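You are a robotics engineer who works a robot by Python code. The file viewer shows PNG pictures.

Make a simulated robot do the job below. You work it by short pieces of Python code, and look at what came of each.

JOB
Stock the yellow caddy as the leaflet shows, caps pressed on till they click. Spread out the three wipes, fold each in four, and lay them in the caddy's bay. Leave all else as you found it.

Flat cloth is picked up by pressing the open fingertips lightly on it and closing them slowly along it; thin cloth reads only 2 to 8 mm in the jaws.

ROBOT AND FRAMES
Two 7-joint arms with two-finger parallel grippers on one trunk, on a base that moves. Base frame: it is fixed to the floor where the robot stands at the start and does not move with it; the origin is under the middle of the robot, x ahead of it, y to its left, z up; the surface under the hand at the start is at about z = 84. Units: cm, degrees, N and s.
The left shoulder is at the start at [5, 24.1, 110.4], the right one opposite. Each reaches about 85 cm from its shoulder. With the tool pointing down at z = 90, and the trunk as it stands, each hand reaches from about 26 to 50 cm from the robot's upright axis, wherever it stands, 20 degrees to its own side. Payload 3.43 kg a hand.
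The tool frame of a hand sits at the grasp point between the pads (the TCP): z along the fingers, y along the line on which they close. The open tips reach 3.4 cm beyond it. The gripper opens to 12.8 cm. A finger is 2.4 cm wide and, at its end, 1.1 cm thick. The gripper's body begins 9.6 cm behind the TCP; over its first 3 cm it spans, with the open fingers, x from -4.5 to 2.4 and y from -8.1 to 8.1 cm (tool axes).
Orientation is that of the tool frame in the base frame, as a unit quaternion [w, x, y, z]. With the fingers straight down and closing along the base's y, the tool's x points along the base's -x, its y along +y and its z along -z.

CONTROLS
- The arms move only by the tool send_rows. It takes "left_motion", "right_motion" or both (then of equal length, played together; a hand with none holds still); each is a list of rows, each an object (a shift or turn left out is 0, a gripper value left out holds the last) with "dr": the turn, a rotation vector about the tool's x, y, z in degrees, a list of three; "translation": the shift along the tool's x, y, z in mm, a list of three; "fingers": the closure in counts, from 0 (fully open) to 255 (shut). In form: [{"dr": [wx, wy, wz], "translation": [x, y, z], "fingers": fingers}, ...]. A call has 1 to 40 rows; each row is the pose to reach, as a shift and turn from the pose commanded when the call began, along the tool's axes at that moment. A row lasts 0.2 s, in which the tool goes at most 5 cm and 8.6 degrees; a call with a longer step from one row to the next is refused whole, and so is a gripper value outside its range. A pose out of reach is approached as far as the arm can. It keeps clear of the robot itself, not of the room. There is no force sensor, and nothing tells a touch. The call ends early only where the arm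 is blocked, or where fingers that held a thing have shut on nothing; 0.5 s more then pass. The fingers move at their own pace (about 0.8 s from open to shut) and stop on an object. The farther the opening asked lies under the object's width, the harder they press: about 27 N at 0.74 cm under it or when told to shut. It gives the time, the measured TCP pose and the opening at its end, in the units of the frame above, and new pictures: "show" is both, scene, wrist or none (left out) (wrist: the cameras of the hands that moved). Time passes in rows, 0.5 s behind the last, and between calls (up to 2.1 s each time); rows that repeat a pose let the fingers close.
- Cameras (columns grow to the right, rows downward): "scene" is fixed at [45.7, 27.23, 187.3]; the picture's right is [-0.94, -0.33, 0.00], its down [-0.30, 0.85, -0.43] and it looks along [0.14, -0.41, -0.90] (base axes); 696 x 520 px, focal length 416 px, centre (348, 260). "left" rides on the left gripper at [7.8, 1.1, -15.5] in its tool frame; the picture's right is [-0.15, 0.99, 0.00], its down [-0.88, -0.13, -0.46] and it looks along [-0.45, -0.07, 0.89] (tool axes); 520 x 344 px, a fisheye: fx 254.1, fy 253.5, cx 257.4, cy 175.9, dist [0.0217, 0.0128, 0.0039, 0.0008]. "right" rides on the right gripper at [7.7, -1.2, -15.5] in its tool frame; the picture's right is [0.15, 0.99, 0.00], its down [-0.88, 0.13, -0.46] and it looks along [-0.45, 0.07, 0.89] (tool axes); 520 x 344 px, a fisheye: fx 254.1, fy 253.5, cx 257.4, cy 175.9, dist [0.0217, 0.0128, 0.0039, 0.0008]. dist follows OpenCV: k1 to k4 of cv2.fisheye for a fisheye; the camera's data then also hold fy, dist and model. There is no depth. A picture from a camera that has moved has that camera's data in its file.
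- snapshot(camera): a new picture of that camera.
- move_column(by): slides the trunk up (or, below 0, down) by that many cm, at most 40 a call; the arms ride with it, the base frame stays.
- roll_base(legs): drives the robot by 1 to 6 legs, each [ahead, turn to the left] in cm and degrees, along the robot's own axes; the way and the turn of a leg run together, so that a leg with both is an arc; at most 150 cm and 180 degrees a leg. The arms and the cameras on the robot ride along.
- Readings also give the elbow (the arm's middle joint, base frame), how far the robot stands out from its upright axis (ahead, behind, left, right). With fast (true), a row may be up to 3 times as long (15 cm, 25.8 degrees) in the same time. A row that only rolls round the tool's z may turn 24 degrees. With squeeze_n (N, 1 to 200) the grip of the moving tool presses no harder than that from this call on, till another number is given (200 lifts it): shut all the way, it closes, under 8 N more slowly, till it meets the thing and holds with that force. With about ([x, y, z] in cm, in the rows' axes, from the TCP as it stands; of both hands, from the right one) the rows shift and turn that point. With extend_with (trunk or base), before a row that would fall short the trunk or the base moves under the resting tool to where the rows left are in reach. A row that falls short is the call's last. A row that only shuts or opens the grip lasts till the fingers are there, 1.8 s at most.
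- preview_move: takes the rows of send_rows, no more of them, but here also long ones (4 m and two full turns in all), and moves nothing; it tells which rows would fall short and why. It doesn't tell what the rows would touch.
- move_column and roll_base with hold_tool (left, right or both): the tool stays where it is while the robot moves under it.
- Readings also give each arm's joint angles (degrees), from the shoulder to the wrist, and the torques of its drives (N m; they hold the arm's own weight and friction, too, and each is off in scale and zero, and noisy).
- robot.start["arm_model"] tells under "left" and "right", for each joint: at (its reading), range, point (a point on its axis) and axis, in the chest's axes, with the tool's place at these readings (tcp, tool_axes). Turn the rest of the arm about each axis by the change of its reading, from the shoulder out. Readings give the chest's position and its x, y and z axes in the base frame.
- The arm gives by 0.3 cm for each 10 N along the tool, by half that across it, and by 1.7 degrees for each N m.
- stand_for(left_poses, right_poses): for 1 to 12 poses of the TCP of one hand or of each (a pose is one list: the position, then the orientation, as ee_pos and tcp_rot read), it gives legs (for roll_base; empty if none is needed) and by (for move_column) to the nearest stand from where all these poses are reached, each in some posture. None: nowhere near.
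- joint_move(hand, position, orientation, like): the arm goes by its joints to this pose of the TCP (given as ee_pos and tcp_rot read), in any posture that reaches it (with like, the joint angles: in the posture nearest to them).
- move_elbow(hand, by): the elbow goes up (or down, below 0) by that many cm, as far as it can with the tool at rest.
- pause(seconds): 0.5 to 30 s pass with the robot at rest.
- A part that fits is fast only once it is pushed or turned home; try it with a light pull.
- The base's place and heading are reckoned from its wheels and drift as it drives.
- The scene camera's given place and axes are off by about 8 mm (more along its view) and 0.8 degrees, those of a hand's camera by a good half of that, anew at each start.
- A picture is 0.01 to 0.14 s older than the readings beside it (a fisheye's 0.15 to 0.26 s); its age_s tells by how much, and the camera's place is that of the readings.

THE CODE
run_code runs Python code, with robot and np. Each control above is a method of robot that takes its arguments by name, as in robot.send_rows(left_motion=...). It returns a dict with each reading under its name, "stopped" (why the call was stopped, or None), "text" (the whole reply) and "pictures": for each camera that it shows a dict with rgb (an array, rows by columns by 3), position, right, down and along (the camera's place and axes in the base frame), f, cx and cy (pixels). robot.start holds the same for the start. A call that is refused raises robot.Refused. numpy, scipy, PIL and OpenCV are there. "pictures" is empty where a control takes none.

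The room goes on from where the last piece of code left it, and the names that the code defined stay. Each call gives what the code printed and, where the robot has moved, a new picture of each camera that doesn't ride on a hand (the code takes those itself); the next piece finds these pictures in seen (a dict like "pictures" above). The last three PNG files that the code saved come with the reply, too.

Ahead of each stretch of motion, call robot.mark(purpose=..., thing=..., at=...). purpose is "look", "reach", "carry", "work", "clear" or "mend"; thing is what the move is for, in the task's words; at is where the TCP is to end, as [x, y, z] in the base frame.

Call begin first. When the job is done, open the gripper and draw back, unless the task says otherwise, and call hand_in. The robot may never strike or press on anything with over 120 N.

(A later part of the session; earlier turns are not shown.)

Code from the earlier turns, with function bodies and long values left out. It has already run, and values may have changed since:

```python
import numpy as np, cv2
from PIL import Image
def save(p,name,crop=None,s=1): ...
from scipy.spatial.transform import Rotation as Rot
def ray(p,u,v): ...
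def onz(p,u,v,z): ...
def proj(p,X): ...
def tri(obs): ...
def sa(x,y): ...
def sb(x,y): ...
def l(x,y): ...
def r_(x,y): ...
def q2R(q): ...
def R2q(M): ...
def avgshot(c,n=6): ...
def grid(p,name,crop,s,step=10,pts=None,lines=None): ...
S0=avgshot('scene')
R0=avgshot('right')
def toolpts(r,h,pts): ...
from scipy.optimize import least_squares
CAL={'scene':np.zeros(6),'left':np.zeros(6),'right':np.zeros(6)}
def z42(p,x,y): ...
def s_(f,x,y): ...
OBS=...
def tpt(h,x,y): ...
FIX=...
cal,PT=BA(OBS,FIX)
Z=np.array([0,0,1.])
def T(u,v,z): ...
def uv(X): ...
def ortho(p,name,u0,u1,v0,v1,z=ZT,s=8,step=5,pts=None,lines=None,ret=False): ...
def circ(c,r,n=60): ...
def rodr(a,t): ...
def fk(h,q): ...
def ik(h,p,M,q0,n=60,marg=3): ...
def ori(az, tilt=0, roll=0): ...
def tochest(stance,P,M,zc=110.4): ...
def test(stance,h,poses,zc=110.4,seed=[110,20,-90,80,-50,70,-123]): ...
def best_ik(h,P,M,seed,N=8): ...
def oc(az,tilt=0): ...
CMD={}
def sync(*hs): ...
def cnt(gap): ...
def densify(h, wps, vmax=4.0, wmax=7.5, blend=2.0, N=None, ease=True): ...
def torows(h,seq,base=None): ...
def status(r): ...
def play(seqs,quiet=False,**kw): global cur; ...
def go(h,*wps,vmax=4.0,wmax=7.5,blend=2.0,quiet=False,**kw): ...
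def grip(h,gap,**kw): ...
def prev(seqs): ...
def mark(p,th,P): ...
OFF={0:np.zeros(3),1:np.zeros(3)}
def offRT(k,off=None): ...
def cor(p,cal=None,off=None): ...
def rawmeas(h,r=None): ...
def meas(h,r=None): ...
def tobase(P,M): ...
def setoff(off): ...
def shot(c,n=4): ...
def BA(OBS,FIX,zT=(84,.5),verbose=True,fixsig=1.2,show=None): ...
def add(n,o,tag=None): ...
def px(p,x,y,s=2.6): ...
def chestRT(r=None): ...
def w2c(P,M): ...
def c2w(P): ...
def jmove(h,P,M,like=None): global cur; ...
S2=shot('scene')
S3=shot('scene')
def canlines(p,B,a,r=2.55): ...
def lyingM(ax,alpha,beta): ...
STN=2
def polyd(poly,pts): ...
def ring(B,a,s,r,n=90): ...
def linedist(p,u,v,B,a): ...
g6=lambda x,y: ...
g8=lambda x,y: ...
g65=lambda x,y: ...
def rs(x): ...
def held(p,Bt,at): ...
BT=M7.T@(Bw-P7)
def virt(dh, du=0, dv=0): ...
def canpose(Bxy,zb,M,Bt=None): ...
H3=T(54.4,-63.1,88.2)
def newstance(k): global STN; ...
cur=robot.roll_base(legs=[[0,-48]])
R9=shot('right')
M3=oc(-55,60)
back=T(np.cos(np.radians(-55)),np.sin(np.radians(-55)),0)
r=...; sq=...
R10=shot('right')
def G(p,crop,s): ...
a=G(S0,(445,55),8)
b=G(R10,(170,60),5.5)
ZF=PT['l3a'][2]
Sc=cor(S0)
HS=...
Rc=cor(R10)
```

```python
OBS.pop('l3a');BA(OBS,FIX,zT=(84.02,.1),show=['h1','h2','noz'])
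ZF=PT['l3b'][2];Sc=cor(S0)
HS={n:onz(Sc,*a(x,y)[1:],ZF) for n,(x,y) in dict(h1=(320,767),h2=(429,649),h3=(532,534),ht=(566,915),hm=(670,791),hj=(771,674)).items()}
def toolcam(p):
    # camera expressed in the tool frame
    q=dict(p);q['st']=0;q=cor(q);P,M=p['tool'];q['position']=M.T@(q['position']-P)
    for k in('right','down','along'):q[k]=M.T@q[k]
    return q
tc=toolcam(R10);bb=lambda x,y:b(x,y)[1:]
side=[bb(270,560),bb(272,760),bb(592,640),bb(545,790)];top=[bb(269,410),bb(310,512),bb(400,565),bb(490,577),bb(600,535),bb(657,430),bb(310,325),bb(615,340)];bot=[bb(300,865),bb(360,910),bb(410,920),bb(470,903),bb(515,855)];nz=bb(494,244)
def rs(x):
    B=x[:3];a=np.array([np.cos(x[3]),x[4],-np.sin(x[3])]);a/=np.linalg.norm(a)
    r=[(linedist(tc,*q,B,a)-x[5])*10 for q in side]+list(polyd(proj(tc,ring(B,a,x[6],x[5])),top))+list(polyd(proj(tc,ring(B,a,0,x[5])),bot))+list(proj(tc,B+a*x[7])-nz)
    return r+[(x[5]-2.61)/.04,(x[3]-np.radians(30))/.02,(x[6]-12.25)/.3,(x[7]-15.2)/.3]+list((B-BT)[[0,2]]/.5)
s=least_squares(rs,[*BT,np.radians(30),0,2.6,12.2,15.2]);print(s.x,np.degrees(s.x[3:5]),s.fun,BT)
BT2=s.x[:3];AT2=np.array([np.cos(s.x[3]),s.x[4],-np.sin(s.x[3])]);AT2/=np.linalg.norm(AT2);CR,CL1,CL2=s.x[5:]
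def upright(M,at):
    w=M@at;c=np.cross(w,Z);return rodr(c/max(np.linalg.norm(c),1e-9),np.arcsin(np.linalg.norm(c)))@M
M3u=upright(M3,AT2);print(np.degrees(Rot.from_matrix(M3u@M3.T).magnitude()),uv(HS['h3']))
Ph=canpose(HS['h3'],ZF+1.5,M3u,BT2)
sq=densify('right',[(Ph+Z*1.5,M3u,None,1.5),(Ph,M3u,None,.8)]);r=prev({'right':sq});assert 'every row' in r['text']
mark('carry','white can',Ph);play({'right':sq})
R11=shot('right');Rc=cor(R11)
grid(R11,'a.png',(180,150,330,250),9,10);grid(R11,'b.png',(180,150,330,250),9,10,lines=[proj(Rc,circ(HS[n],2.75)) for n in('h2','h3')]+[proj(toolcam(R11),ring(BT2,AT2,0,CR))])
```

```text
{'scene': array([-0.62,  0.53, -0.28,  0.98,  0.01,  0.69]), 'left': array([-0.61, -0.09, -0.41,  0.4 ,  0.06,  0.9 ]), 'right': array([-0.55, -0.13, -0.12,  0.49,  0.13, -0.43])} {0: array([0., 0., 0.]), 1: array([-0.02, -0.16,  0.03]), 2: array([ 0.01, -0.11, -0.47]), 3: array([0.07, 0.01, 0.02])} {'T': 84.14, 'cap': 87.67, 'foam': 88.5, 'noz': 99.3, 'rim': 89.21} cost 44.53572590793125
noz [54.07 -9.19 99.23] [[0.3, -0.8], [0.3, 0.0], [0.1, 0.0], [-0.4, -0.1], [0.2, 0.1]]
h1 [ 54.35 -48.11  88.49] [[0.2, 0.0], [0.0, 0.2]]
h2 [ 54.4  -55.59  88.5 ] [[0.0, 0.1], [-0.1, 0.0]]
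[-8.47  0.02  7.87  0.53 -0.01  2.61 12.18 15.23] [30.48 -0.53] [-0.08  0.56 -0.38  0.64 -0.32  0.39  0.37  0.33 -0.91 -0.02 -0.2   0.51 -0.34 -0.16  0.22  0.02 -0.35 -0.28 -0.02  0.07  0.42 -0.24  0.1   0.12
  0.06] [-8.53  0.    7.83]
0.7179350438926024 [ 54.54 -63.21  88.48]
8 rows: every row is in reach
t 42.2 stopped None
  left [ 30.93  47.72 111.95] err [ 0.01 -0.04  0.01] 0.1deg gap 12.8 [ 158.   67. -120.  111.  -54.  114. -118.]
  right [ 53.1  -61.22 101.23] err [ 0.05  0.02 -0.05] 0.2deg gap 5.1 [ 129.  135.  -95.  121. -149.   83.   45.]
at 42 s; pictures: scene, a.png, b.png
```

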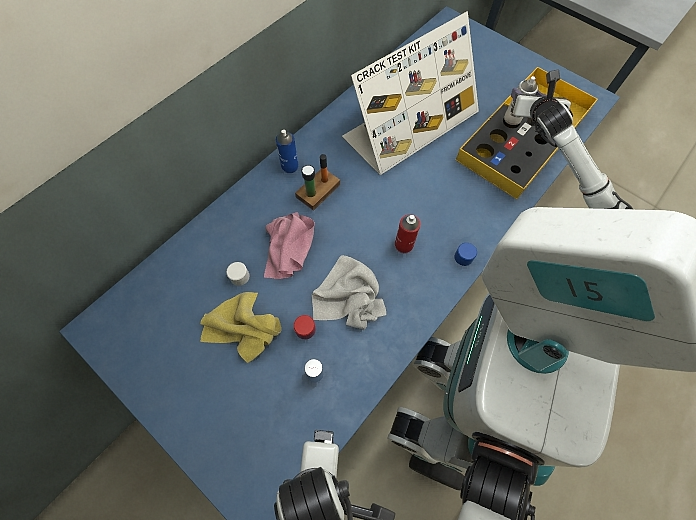

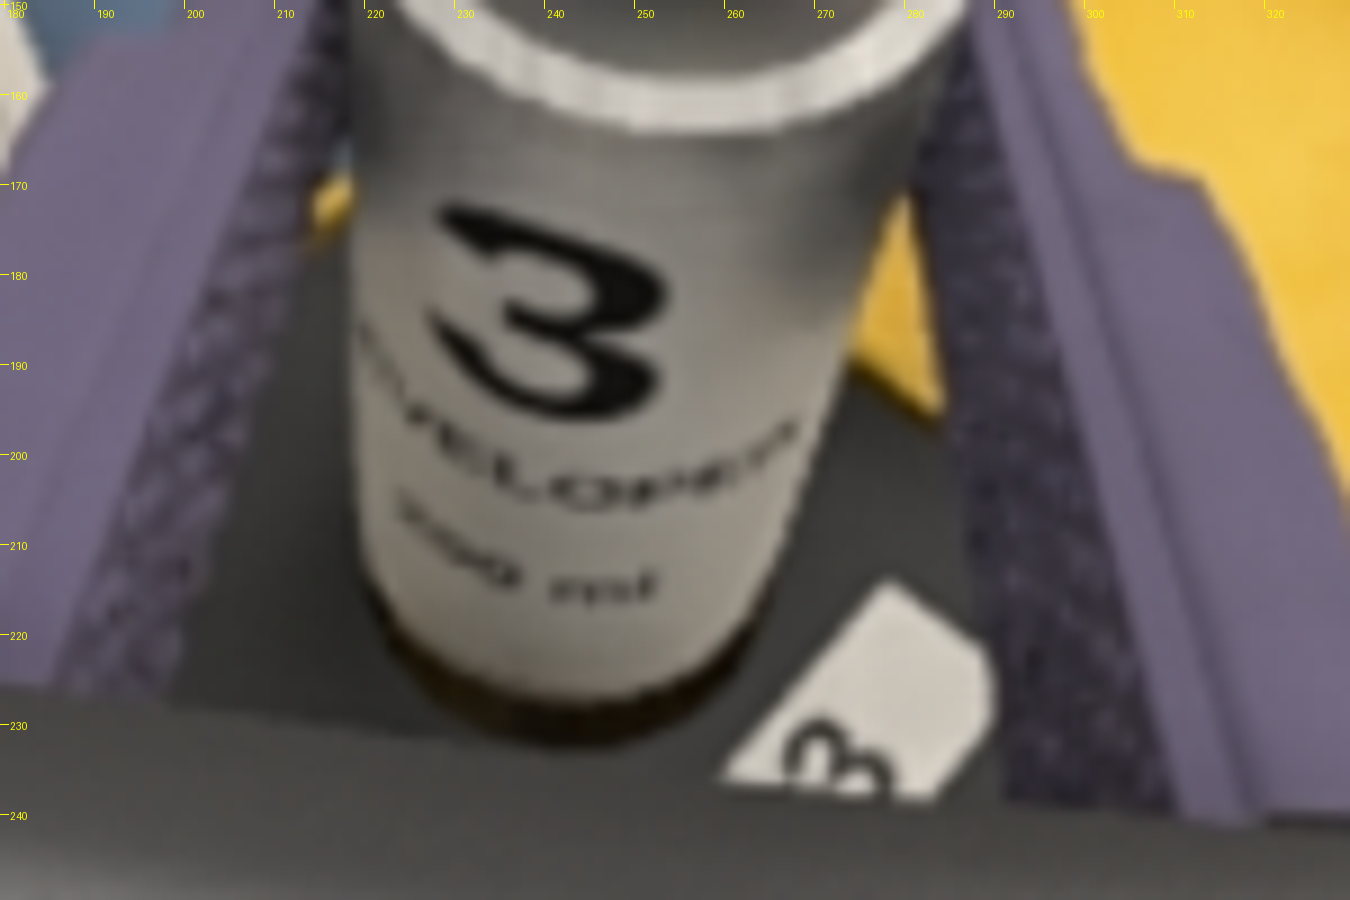

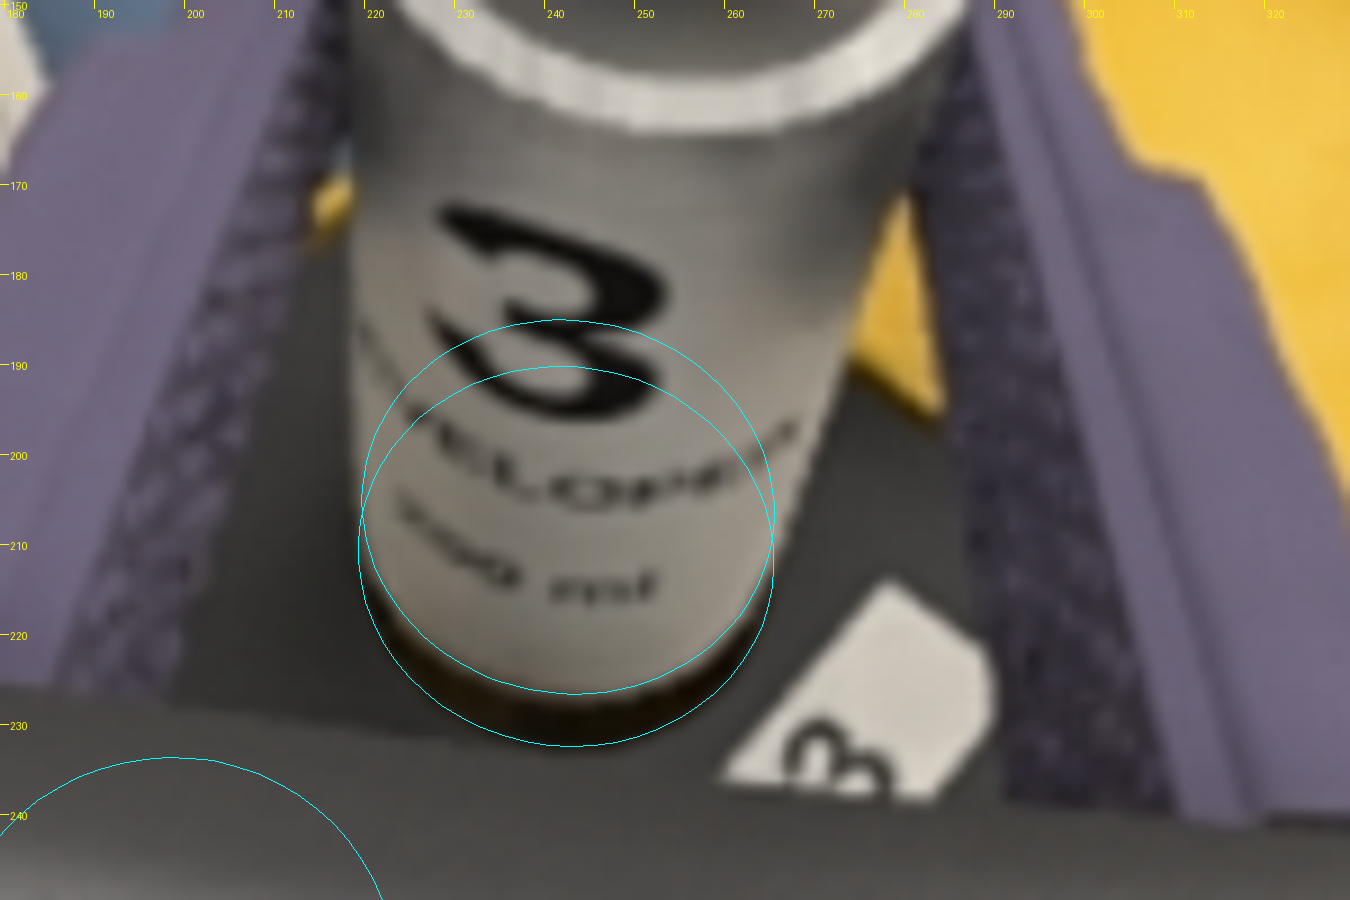

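```python
def err(h): return meas(h)[0]-CMD[h][0]
mark('work','white can',canpose(HS['h3'],84.5,M3u,BT2))
go('right',(canpose(HS['h3'],ZF-.8,M3u,BT2),M3u,None,.6));print(cur['right_joint torques'])
if np.linalg.norm(err('right'))<.15:
    go('right',(canpose(HS['h3'],84.7,M3u,BT2),M3u,None,.8));print(cur['right_joint torques'])
R12=shot('right');grid(R12,'a.png',(160,60,360,260),6,10,lines=[proj(toolcam(R12),ring(BT2,AT2,CL1,CR)),proj(cor(R12),circ(HS['h3'],2.75))])
```

```text
t 43.7 stopped None
  left [ 30.93  47.72 111.95] err [ 0.01 -0.03  0.01] 0.2deg gap 12.8 [ 158.   67. -120.  111.  -54.  114. -118.]
  right [ 53.1  -61.17  98.98] err [0.06 0.06 0.  ] 0.2deg gap 5.1 [ 130.  138.  -99.  121. -152.   80.   46.]
[-1.84, -7.94, 6.47, 2.27, -0.84, -1.17, -0.08]
t 45.1 stopped None
  left [ 30.93  47.72 111.96] err [ 0.01 -0.04  0.02] 0.1deg gap 12.8 [ 158.   67. -120.  111.  -54.  114. -118.]
  right [ 53.08 -61.2   96.  ] err [0.03 0.03 0.01] 0.2deg gap 5.1 [ 122.  139. -102.  121. -154.   73.   54.]
[-1.6, -6.89, 6.57, 1.9, -1.0, -0.89, -0.04]
at 45 s; pictures: scene, a.png
```

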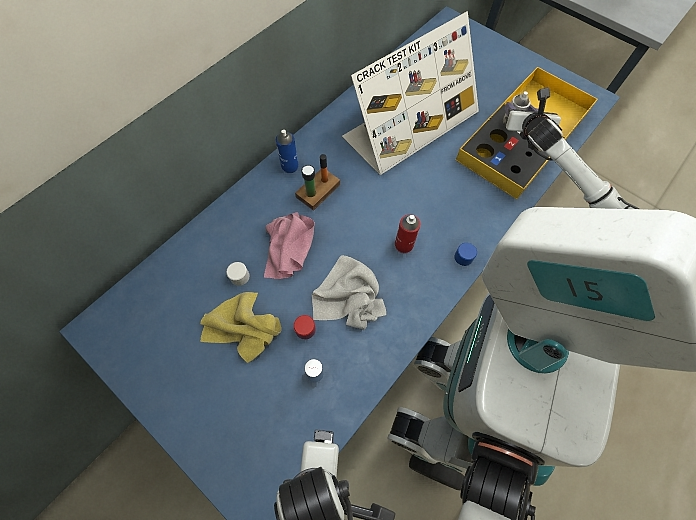

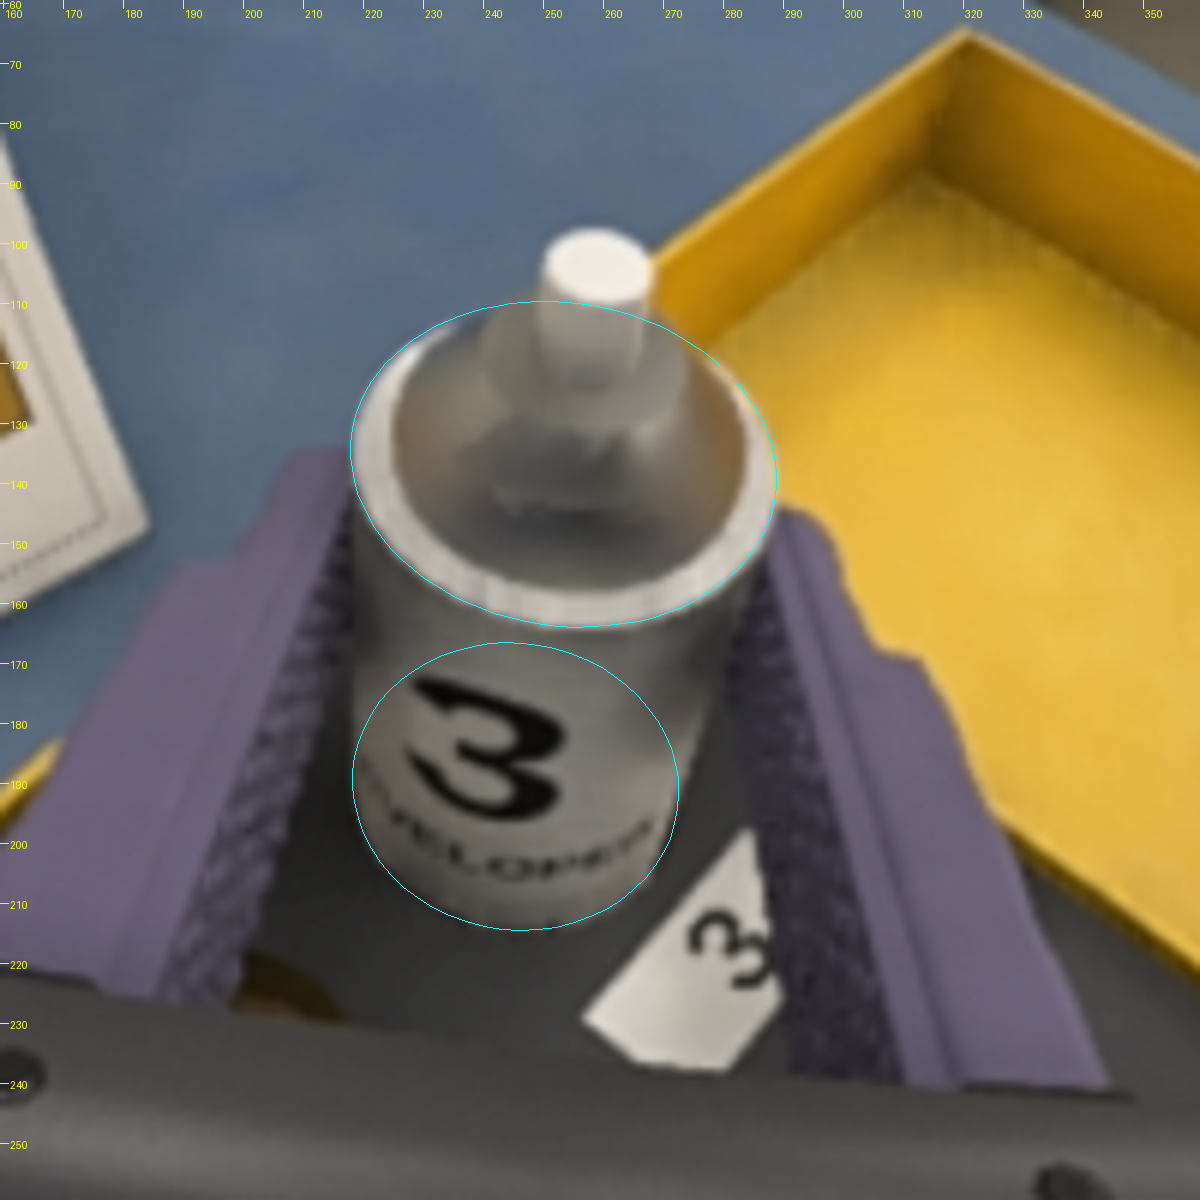

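```python
mark('clear','white can',CMD['right'][0])
grip('right',7.5,quiet=True)
R13=shot('right')
P0,M0=CMD['right'];Mr=oc(25,12);Pr=np.array([*PT['noz'][:2],93.6])
w=[(P0-3*M0[:,2]+Z*2,M0,None,1.5),(T(53,-50,106),oc(-45,38),10,3),(T(57,-28,108),oc(-5,18),12.8,3),(Pr-11*Mr[:,2],Mr,12.8,2.5)]
M2=oc(-62,12)
w2=[(Pr,Mr),(Pr+Z*8,Mr),(T(57,-32,103),oc(-20,12)),(HS['h2']+Z*12,M2),(HS['h2']+Z*5.5,M2)]
r=prev({'right':densify('right',w+w2)});assert 'every row' in r['text']
mark('reach','red can',Pr)
go('right',*w)
R14=shot('right');Rc=cor(R14)
grid(R13,'a.png',(160,60,360,260),6,10,lines=[proj(toolcam(R12),ring(BT2,AT2,CL1,CR))])
grid(R14,'b.png',(160,60,360,260),6,10,lines=[proj(Rc,circ([*PT['noz'][:2],z],rr)) for z,rr in((84.05,CR),(84.05+CL1,CR),(84.05+CL2,.6))])
```

```text
42 rows: every row is in reach
t 51.7 stopped None
  left [ 30.92  47.74 111.94] err [ 0.   -0.01  0.  ] 0.1deg gap 12.8 [ 158.   67. -120.  111.  -54.  114. -118.]
  right [ 51.99 -10.12 104.4 ] err [-0.01  0.04  0.04] 0.1deg gap 12.71 [ -3. 124.  30. 130. -56.  77.  43.]
at 52 s; pictures: scene, a.png, b.png
```

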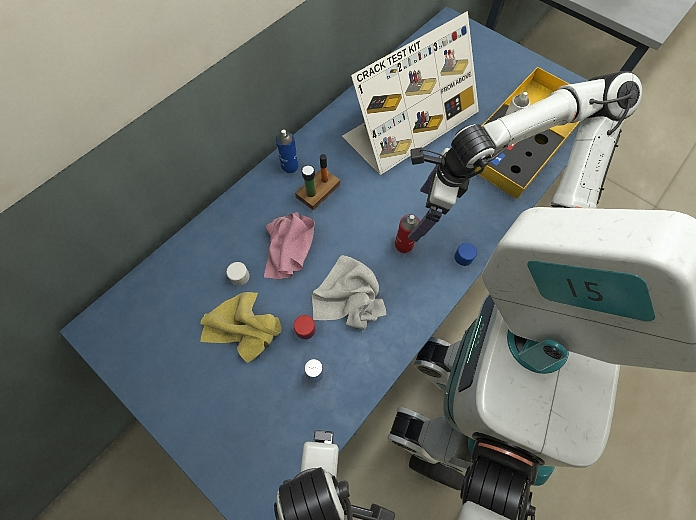

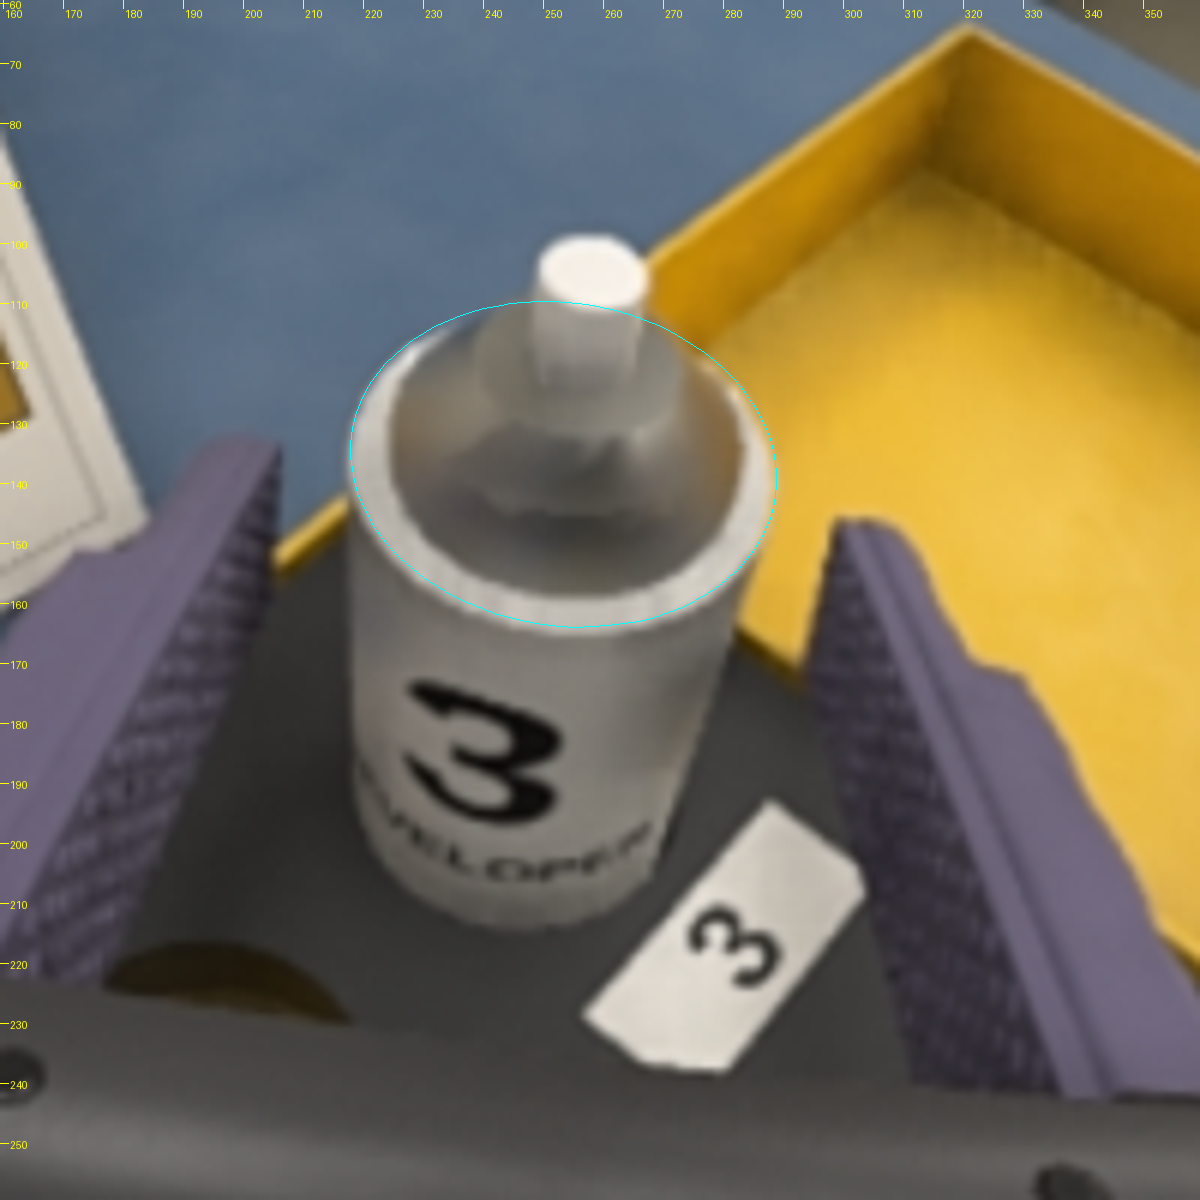

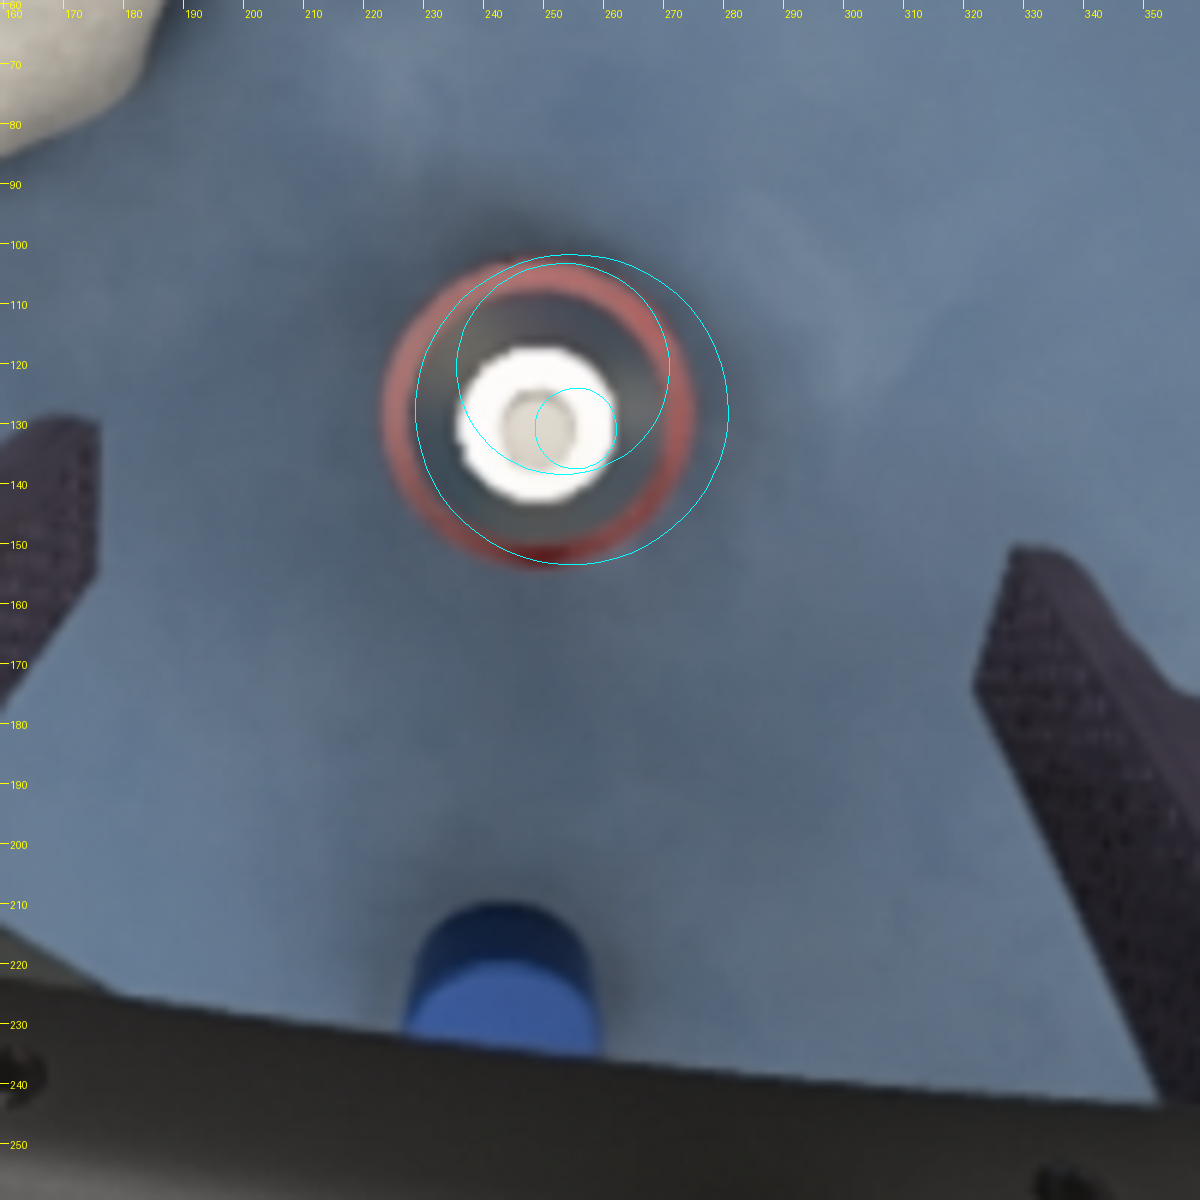

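```python
S4=shot('scene')
def overlay(p,name,s=2.6,crop=(0,0,520,344),names=None):
    c=cor(p);q=np.array([proj(c,PT[n]) for n in (names or PT) if (PT[n]-c['position'])@c['along']>0])
    grid(p,name,crop,s,20,pts=q)
overlay(R14,'a.png')
d=np.abs(S4['rgb'].astype(int)-S2['rgb']).sum(2).clip(0,255).astype(np.uint8)
Image.fromarray(np.hstack([S2['rgb'][195:275,375:485],S4['rgb'][195:275,375:485]])).resize((1540,560),Image.BICUBIC).save('b.png')
print(cur['text'])
print(uv(onz(cor(R14),249.2,130.8,99.25)),uv(PT['noz']))
```

```text
t: 51.7
left_ee_pos: [46.46, 32.72, 111.94]
left_tcp_rot: [0.001, -0.124, 0.992, 0.0]
left_finger_gap: 12.8
left_joint angles: [158.4, 67.4, -119.6, 110.8, -54.4, 113.5, -117.5]
left_joint torques: [5.49, -8.2, 5.82, -2.93, 0.12, 0.09, 0.01]
left_elbow: [27.2, 51.8, 122.5]
right_ee_pos: [44.37, -28.82, 104.4]
right_tcp_rot: [-0.003, 0.994, 0.026, 0.105]
right_finger_gap: 12.71
right_joint angles: [-3.1, 123.7, 30.4, 129.9, -56.4, 77.2, 43.0]
right_joint torques: [5.7, 5.38, 4.3, -3.81, -0.09, -0.21, -0.07]
right_elbow: [17.1, -49.2, 128.2]
right joints allow a turn about the tool's z of: [140.0, -220.0]
trunk travel left (down, up): [-27.4, 12.7]
robot x, y, heading: [12.65, 0.6, -4.1]
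stands out: [40.0, 28.0, 59.0, 57.0]
chest position: [12.78, 0.61, 110.27]
chest axes: [[0.9977, -0.0685, 0.0], [0.0685, 0.9977, -0.0001], [0.0, 0.0001, 1.0]]
[53.78 -8.72 99.25] [54.07 -9.19 99.23]
at 52 s; pictures: a.png, b.png
```

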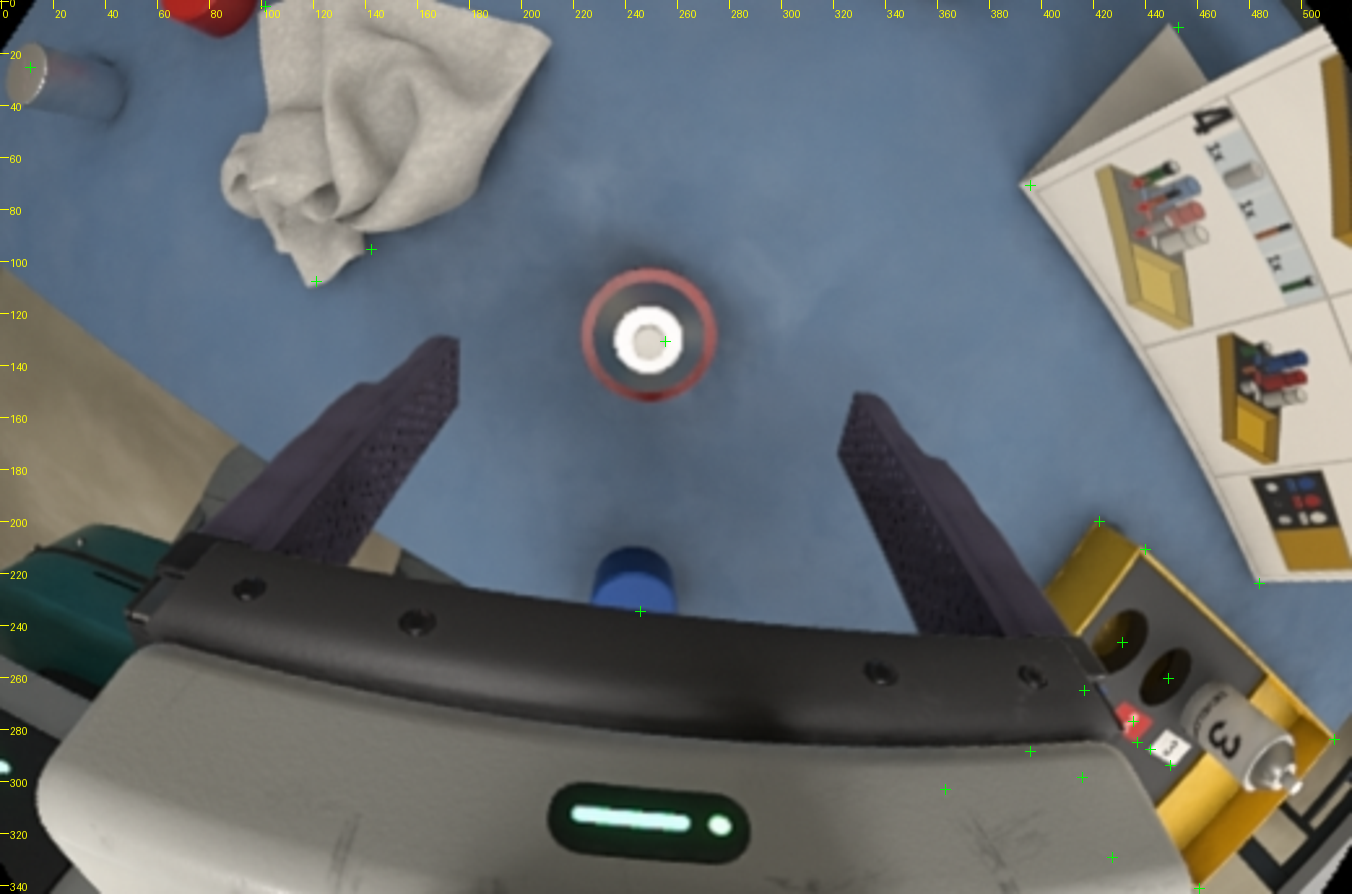

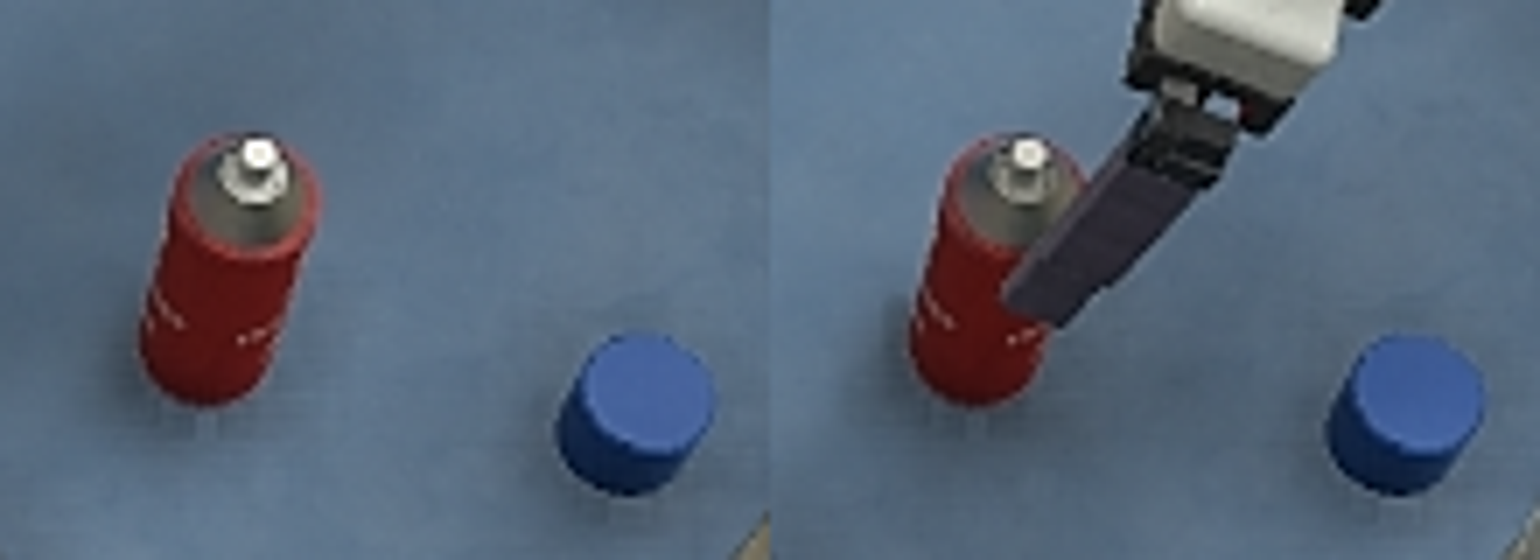

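```python
add('noz',(R14,249.2,130.8))
for n,(x,y) in dict(gB=(309,287),gC=(365,249),leaf=(1019,184),leaf2=(1171,24),cadT=(1141,548),h1=(1118,641),h2=(1165,676)).items(): add(n,px(R14,x,y))
from scipy.sparse import lil_matrix
def BA(OBS,FIX,zT=(84.03,.1),verbose=True,fixsig=1.0,show=None,ps=(.12,.08)):
    names=list(OBS);tags=sorted({t for o,t in OBS.values() if t});ks=[k for k in OFF if k]
    X0=[PT[n] if n in PT else tri([(cor(p),u,v) for p,u,v in OBS[n][0]])[0] for n in names]
    grp={}
    for i,n in enumerate(names):
        for p,u,v in OBS[n][0]: g=grp.setdefault(id(p),[p,[],[]]);g[1].append(i);g[2].append((u,v))
    hk=[k for k,g in grp.items() if g[0]['cam']!='scene']
    a=18+3*len(ks);b_=a+6*len(hk)
    x0=np.concatenate([CAL['scene'],CAL['left'],CAL['right'],*[OFF[k] for k in ks],np.zeros(6*len(hk)),[np.mean([X0[i][2] for i,n in enumerate(names) if OBS[n][1]==t]) for t in tags],np.ravel(X0)])
    def un(x): return {'scene':x[:6],'left':x[6:12],'right':x[12:18]},{0:np.zeros(3),**{k:x[18+3*i:21+3*i] for i,k in enumerate(ks)}},dict(zip(tags,x[b_:b_+len(tags)])),x[b_+len(tags):].reshape(-1,3),dict(zip(hk,x[a:b_].reshape(-1,6)))
    cache={}
    def cc(p,cal,off,d):
        key=(id(p),(cal[p['cam']]+d).tobytes(),off[p['st']].tobytes())
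        if key not in cache: cache[key]=cor(p,{p['cam']:cal[p['cam']]+d},off)
        return cache[key]
    def res(x):
        cal,off,zt,X,dp=un(x)
        r=[x[:3]/.8,x[3:6]/[.8,.8,1.4],x[6:9]/.5,x[9:12]/[.45,.45,.8],x[12:15]/.5,x[15:18]/[.45,.45,.8],x[18:a]/1.0,(x[a:b_].reshape(-1,6)/np.repeat(ps,3)).ravel(),[(zt['T']-zT[0])/zT[1]]]
        for k,g in grp.items(): r.append(((proj(cc(g[0],cal,off,dp.get(k,0)),X[g[1]])-np.squeeze(g[2]))/.5).ravel())
        r.append([(X[i][2]-zt[OBS[n][1]])/.1 for i,n in enumerate(names) if OBS[n][1]])
        for Xi,(p,u,v) in FIX: r.append((proj(cc(p,cal,off,0),Xi)-[u,v])/fixsig)
        return np.concatenate(r)
    s=least_squares(res,x0,loss='soft_l1',f_scale=2,max_nfev=25);cal,off,zt,X,dp=un(s.x)
    if verbose:
        print(cal,off,{k:round(float(v),2) for k,v in zt.items()},'cost',s.cost)
        print([dp[k].round(2).tolist() for k in hk][-8:])
        for n,Xi in zip(names,X):
            e=[(proj(cc(p,cal,off,dp.get(id(p),0)),Xi)-[u,v]).round(1).tolist() for p,u,v in OBS[n][0]]
            if show is None or n in show or np.abs(e).max()>1.2: print(n,uv(Xi),e)
    CAL.update(cal);setoff(off);PT.update(dict(zip(names,X)))
h3_base=tobase(HS['h3'],np.eye(3))[0]
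BA(OBS,FIX,show=['noz','h1','h2','bcap','bnoz'])
Rz,t=offRT(STN);print('h3 as used',uv(Rz@h3_base+t),'from scene',uv(onz(cor(S0),*a(532,534)[1:],PT['h1'][2])))
print(uv(onz(cor(R14),249.2,130.8,99.25)))
```

```text
{'scene': array([-0.61,  0.57, -0.2 ,  1.01, -0.03,  0.55]), 'left': array([-0.49, -0.17, -0.27,  0.41,  0.08,  0.92]), 'right': array([-0.47, -0.21, -0.03,  0.55,  0.17, -0.49])} {0: array([0., 0., 0.]), 1: array([-0.04, -0.22,  0.04]), 2: array([-0.06, -0.69, -0.18]), 3: array([ 0.04, -0.32, -0.16])} {'T': 84.08, 'cap': 87.6, 'foam': 88.32, 'noz': 99.24, 'rim': 89.1} cost 44.843491898769805
[[0.07, -0.01, 0.06, 0.03, -0.0, -0.02], [0.02, 0.1, 0.08, 0.09, -0.02, -0.02], [-0.06, -0.11, -0.07, -0.03, 0.06, -0.03], [-0.09, 0.13, -0.17, 0.07, 0.02, 0.03], [0.0, 0.0, -0.01, -0.0, -0.0, 0.01], [0.03, 0.0, 0.0, 0.0, -0.03, -0.01], [-0.01, -0.0, -0.0, -0.0, 0.01, 0.0], [-0.11, -0.06, 0.02, -0.04, 0.06, 0.04]]
noz [53.97 -9.28 99.22] [[0.3, -0.6], [0.0, 0.0], [0.2, -0.0], [-0.2, -0.2], [0.3, -0.0], [0.1, -0.2]]
bcap [ 39.34 -17.37  87.6 ] [[-0.0, 0.5], [-0.1, 0.0], [-0.1, 0.0]]
h1 [ 54.24 -48.43  88.31] [[0.2, 0.1], [0.1, 0.1], [0.1, 0.0]]
h2 [ 54.3  -55.98  88.31] [[0.0, 0.1], [-0.0, 0.1], [0.0, 0.1]]
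bnoz [96.54 -7.6  99.26] [[0.0, 0.3], [0.0, 0.2], [-0.2, 0.1], [0.4, -0.1]]
h3 as used [ 54.43 -63.66  88.48] from scene [ 54.42 -63.59  88.31]
[53.86 -9.18 99.25]
at 52 s; pictures: none, as the robot has not moved
```

```python
def holes():
    global HS,ZF
    ZF=PT['h1'][2];Sc=cor(S0);a=G(S0,(445,55),8)
    HS={n:onz(Sc,*a(x,y)[1:],ZF) for n,(x,y) in dict(h1=(320,767),h2=(429,649),h3=(532,534),ht=(566,915),hm=(670,791),hj=(771,674)).items()}
    print({n:uv(HS[n])[:2] for n in HS})
holes();ZT=84.05
Cr=onz(cor(R14),249.2,130.8,99.25);Pr=np.array([*Cr[:2],93.6])
mark('reach','red can',Pr)
go('right',(Pr-4*Mr[:,2],Mr,11,1.5),(Pr,Mr,8,1.2),quiet=True)
grip('right',0)
R15=shot('right')
def intool(h,X): P,M=meas(h);return M.T@(np.array(X)-P)
BT=intool('right',[*Cr[:2],ZT]);AT=meas('right')[1].T@Z;print(BT,AT)
grid(R15,'a.png',(160,80,360,260),6,10,lines=[proj(toolcam(R15),ring(BT,AT,s,rr)) for s,rr in((0,CR),(CL1,CR),(CL2,.6))])
```

```text
{'h1': array([ 54.31, -48.41]), 'h2': array([ 54.32, -55.99]), 'h3': array([ 54.42, -63.59]), 'ht': array([ 43.77, -48.63]), 'hm': array([ 43.86, -56.16]), 'hj': array([ 43.86, -63.63])}
t 55.2 stopped None
  left [ 31.12  47.37 111.94] err [-0.02 -0.01  0.  ] 0.2deg gap 12.8 [ 158.   67. -120.  111.  -54.  114. -118.]
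  right [53.8  -9.11 93.7 ] err [-0.05  0.07  0.1 ] 0.2deg gap 5.15 [-19. 126.  25. 136. -74.  59.  52.]
[-1.98  0.07  9.44] [ 0.21  0.   -0.98]
at 55 s; pictures: scene, a.png
```

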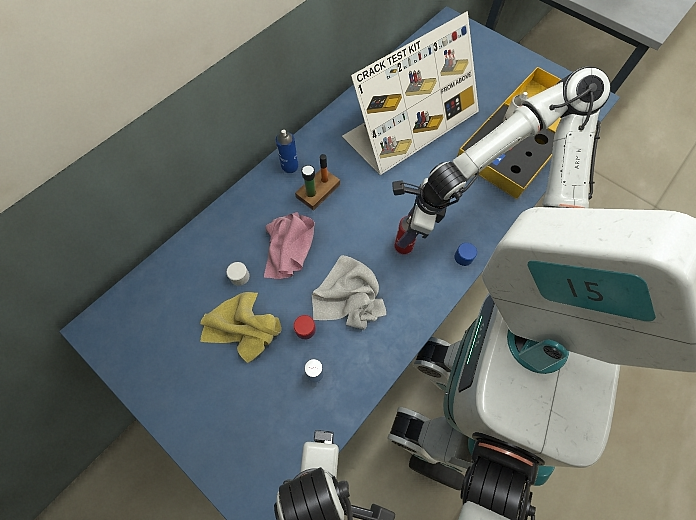

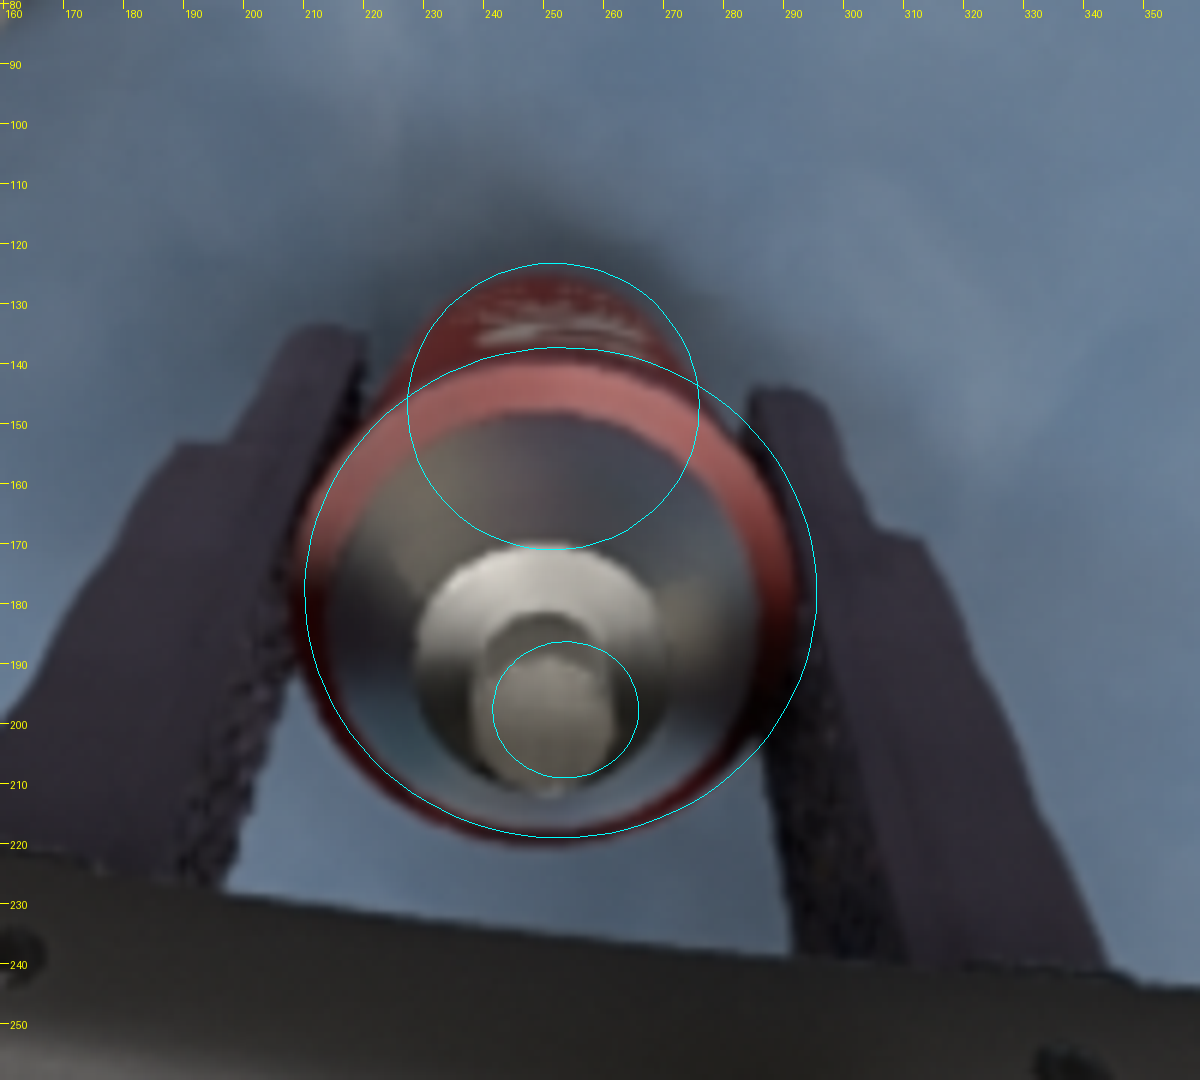

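```python
def dirv(a): return T(np.cos(np.radians(a)),np.sin(np.radians(a)),0)
M2=oc(-62,12)
Ph=canpose(HS['h2']-4*dirv(-62),ZF+2.5,M2,BT)
w=[(Pr+Z*4,Mr,None,1.5),(T(56,-24,103),oc(-5,12),None,3),(T(54,-44,102.5),oc(-50,12),None,3),(Ph,M2,None,1.8)]
sq=densify('right',w);r=prev({'right':sq});assert 'every row' in r['text']
mark('carry','red can',canpose(HS['h2'],84.6,M2,BT));play({'right':sq})
R16=shot('right');Rc=cor(R16)
grid(R16,'a.png',(160,50,360,260),6,10,lines=[proj(toolcam(R16),ring(BT,AT,s,rr)) for s,rr in((0,CR),(CL1,CR),(CL2,.6))]+[proj(Rc,circ(HS[n],2.75)) for n in('h1','h2')]+[proj(Rc,circ([*HS['h3'][:2],84.5+CL1],CR))])
save(R16,'b.png',None,2.6)
```

```text
22 rows: every row is in reach
t 59.9 stopped None
  left [ 31.15  47.35 111.95] err [ 0.01 -0.03  0.01] 0.2deg gap 12.8 [ 158.   67. -120.  111.  -54.  114. -118.]
  right [ 52.52 -52.45 100.45] err [ 0.03 -0.04 -0.01] 0.2deg gap 5.15 [ 49. 126. -51.  98. -77.  84.  59.]
at 60 s; pictures: scene, a.png, b.png
```

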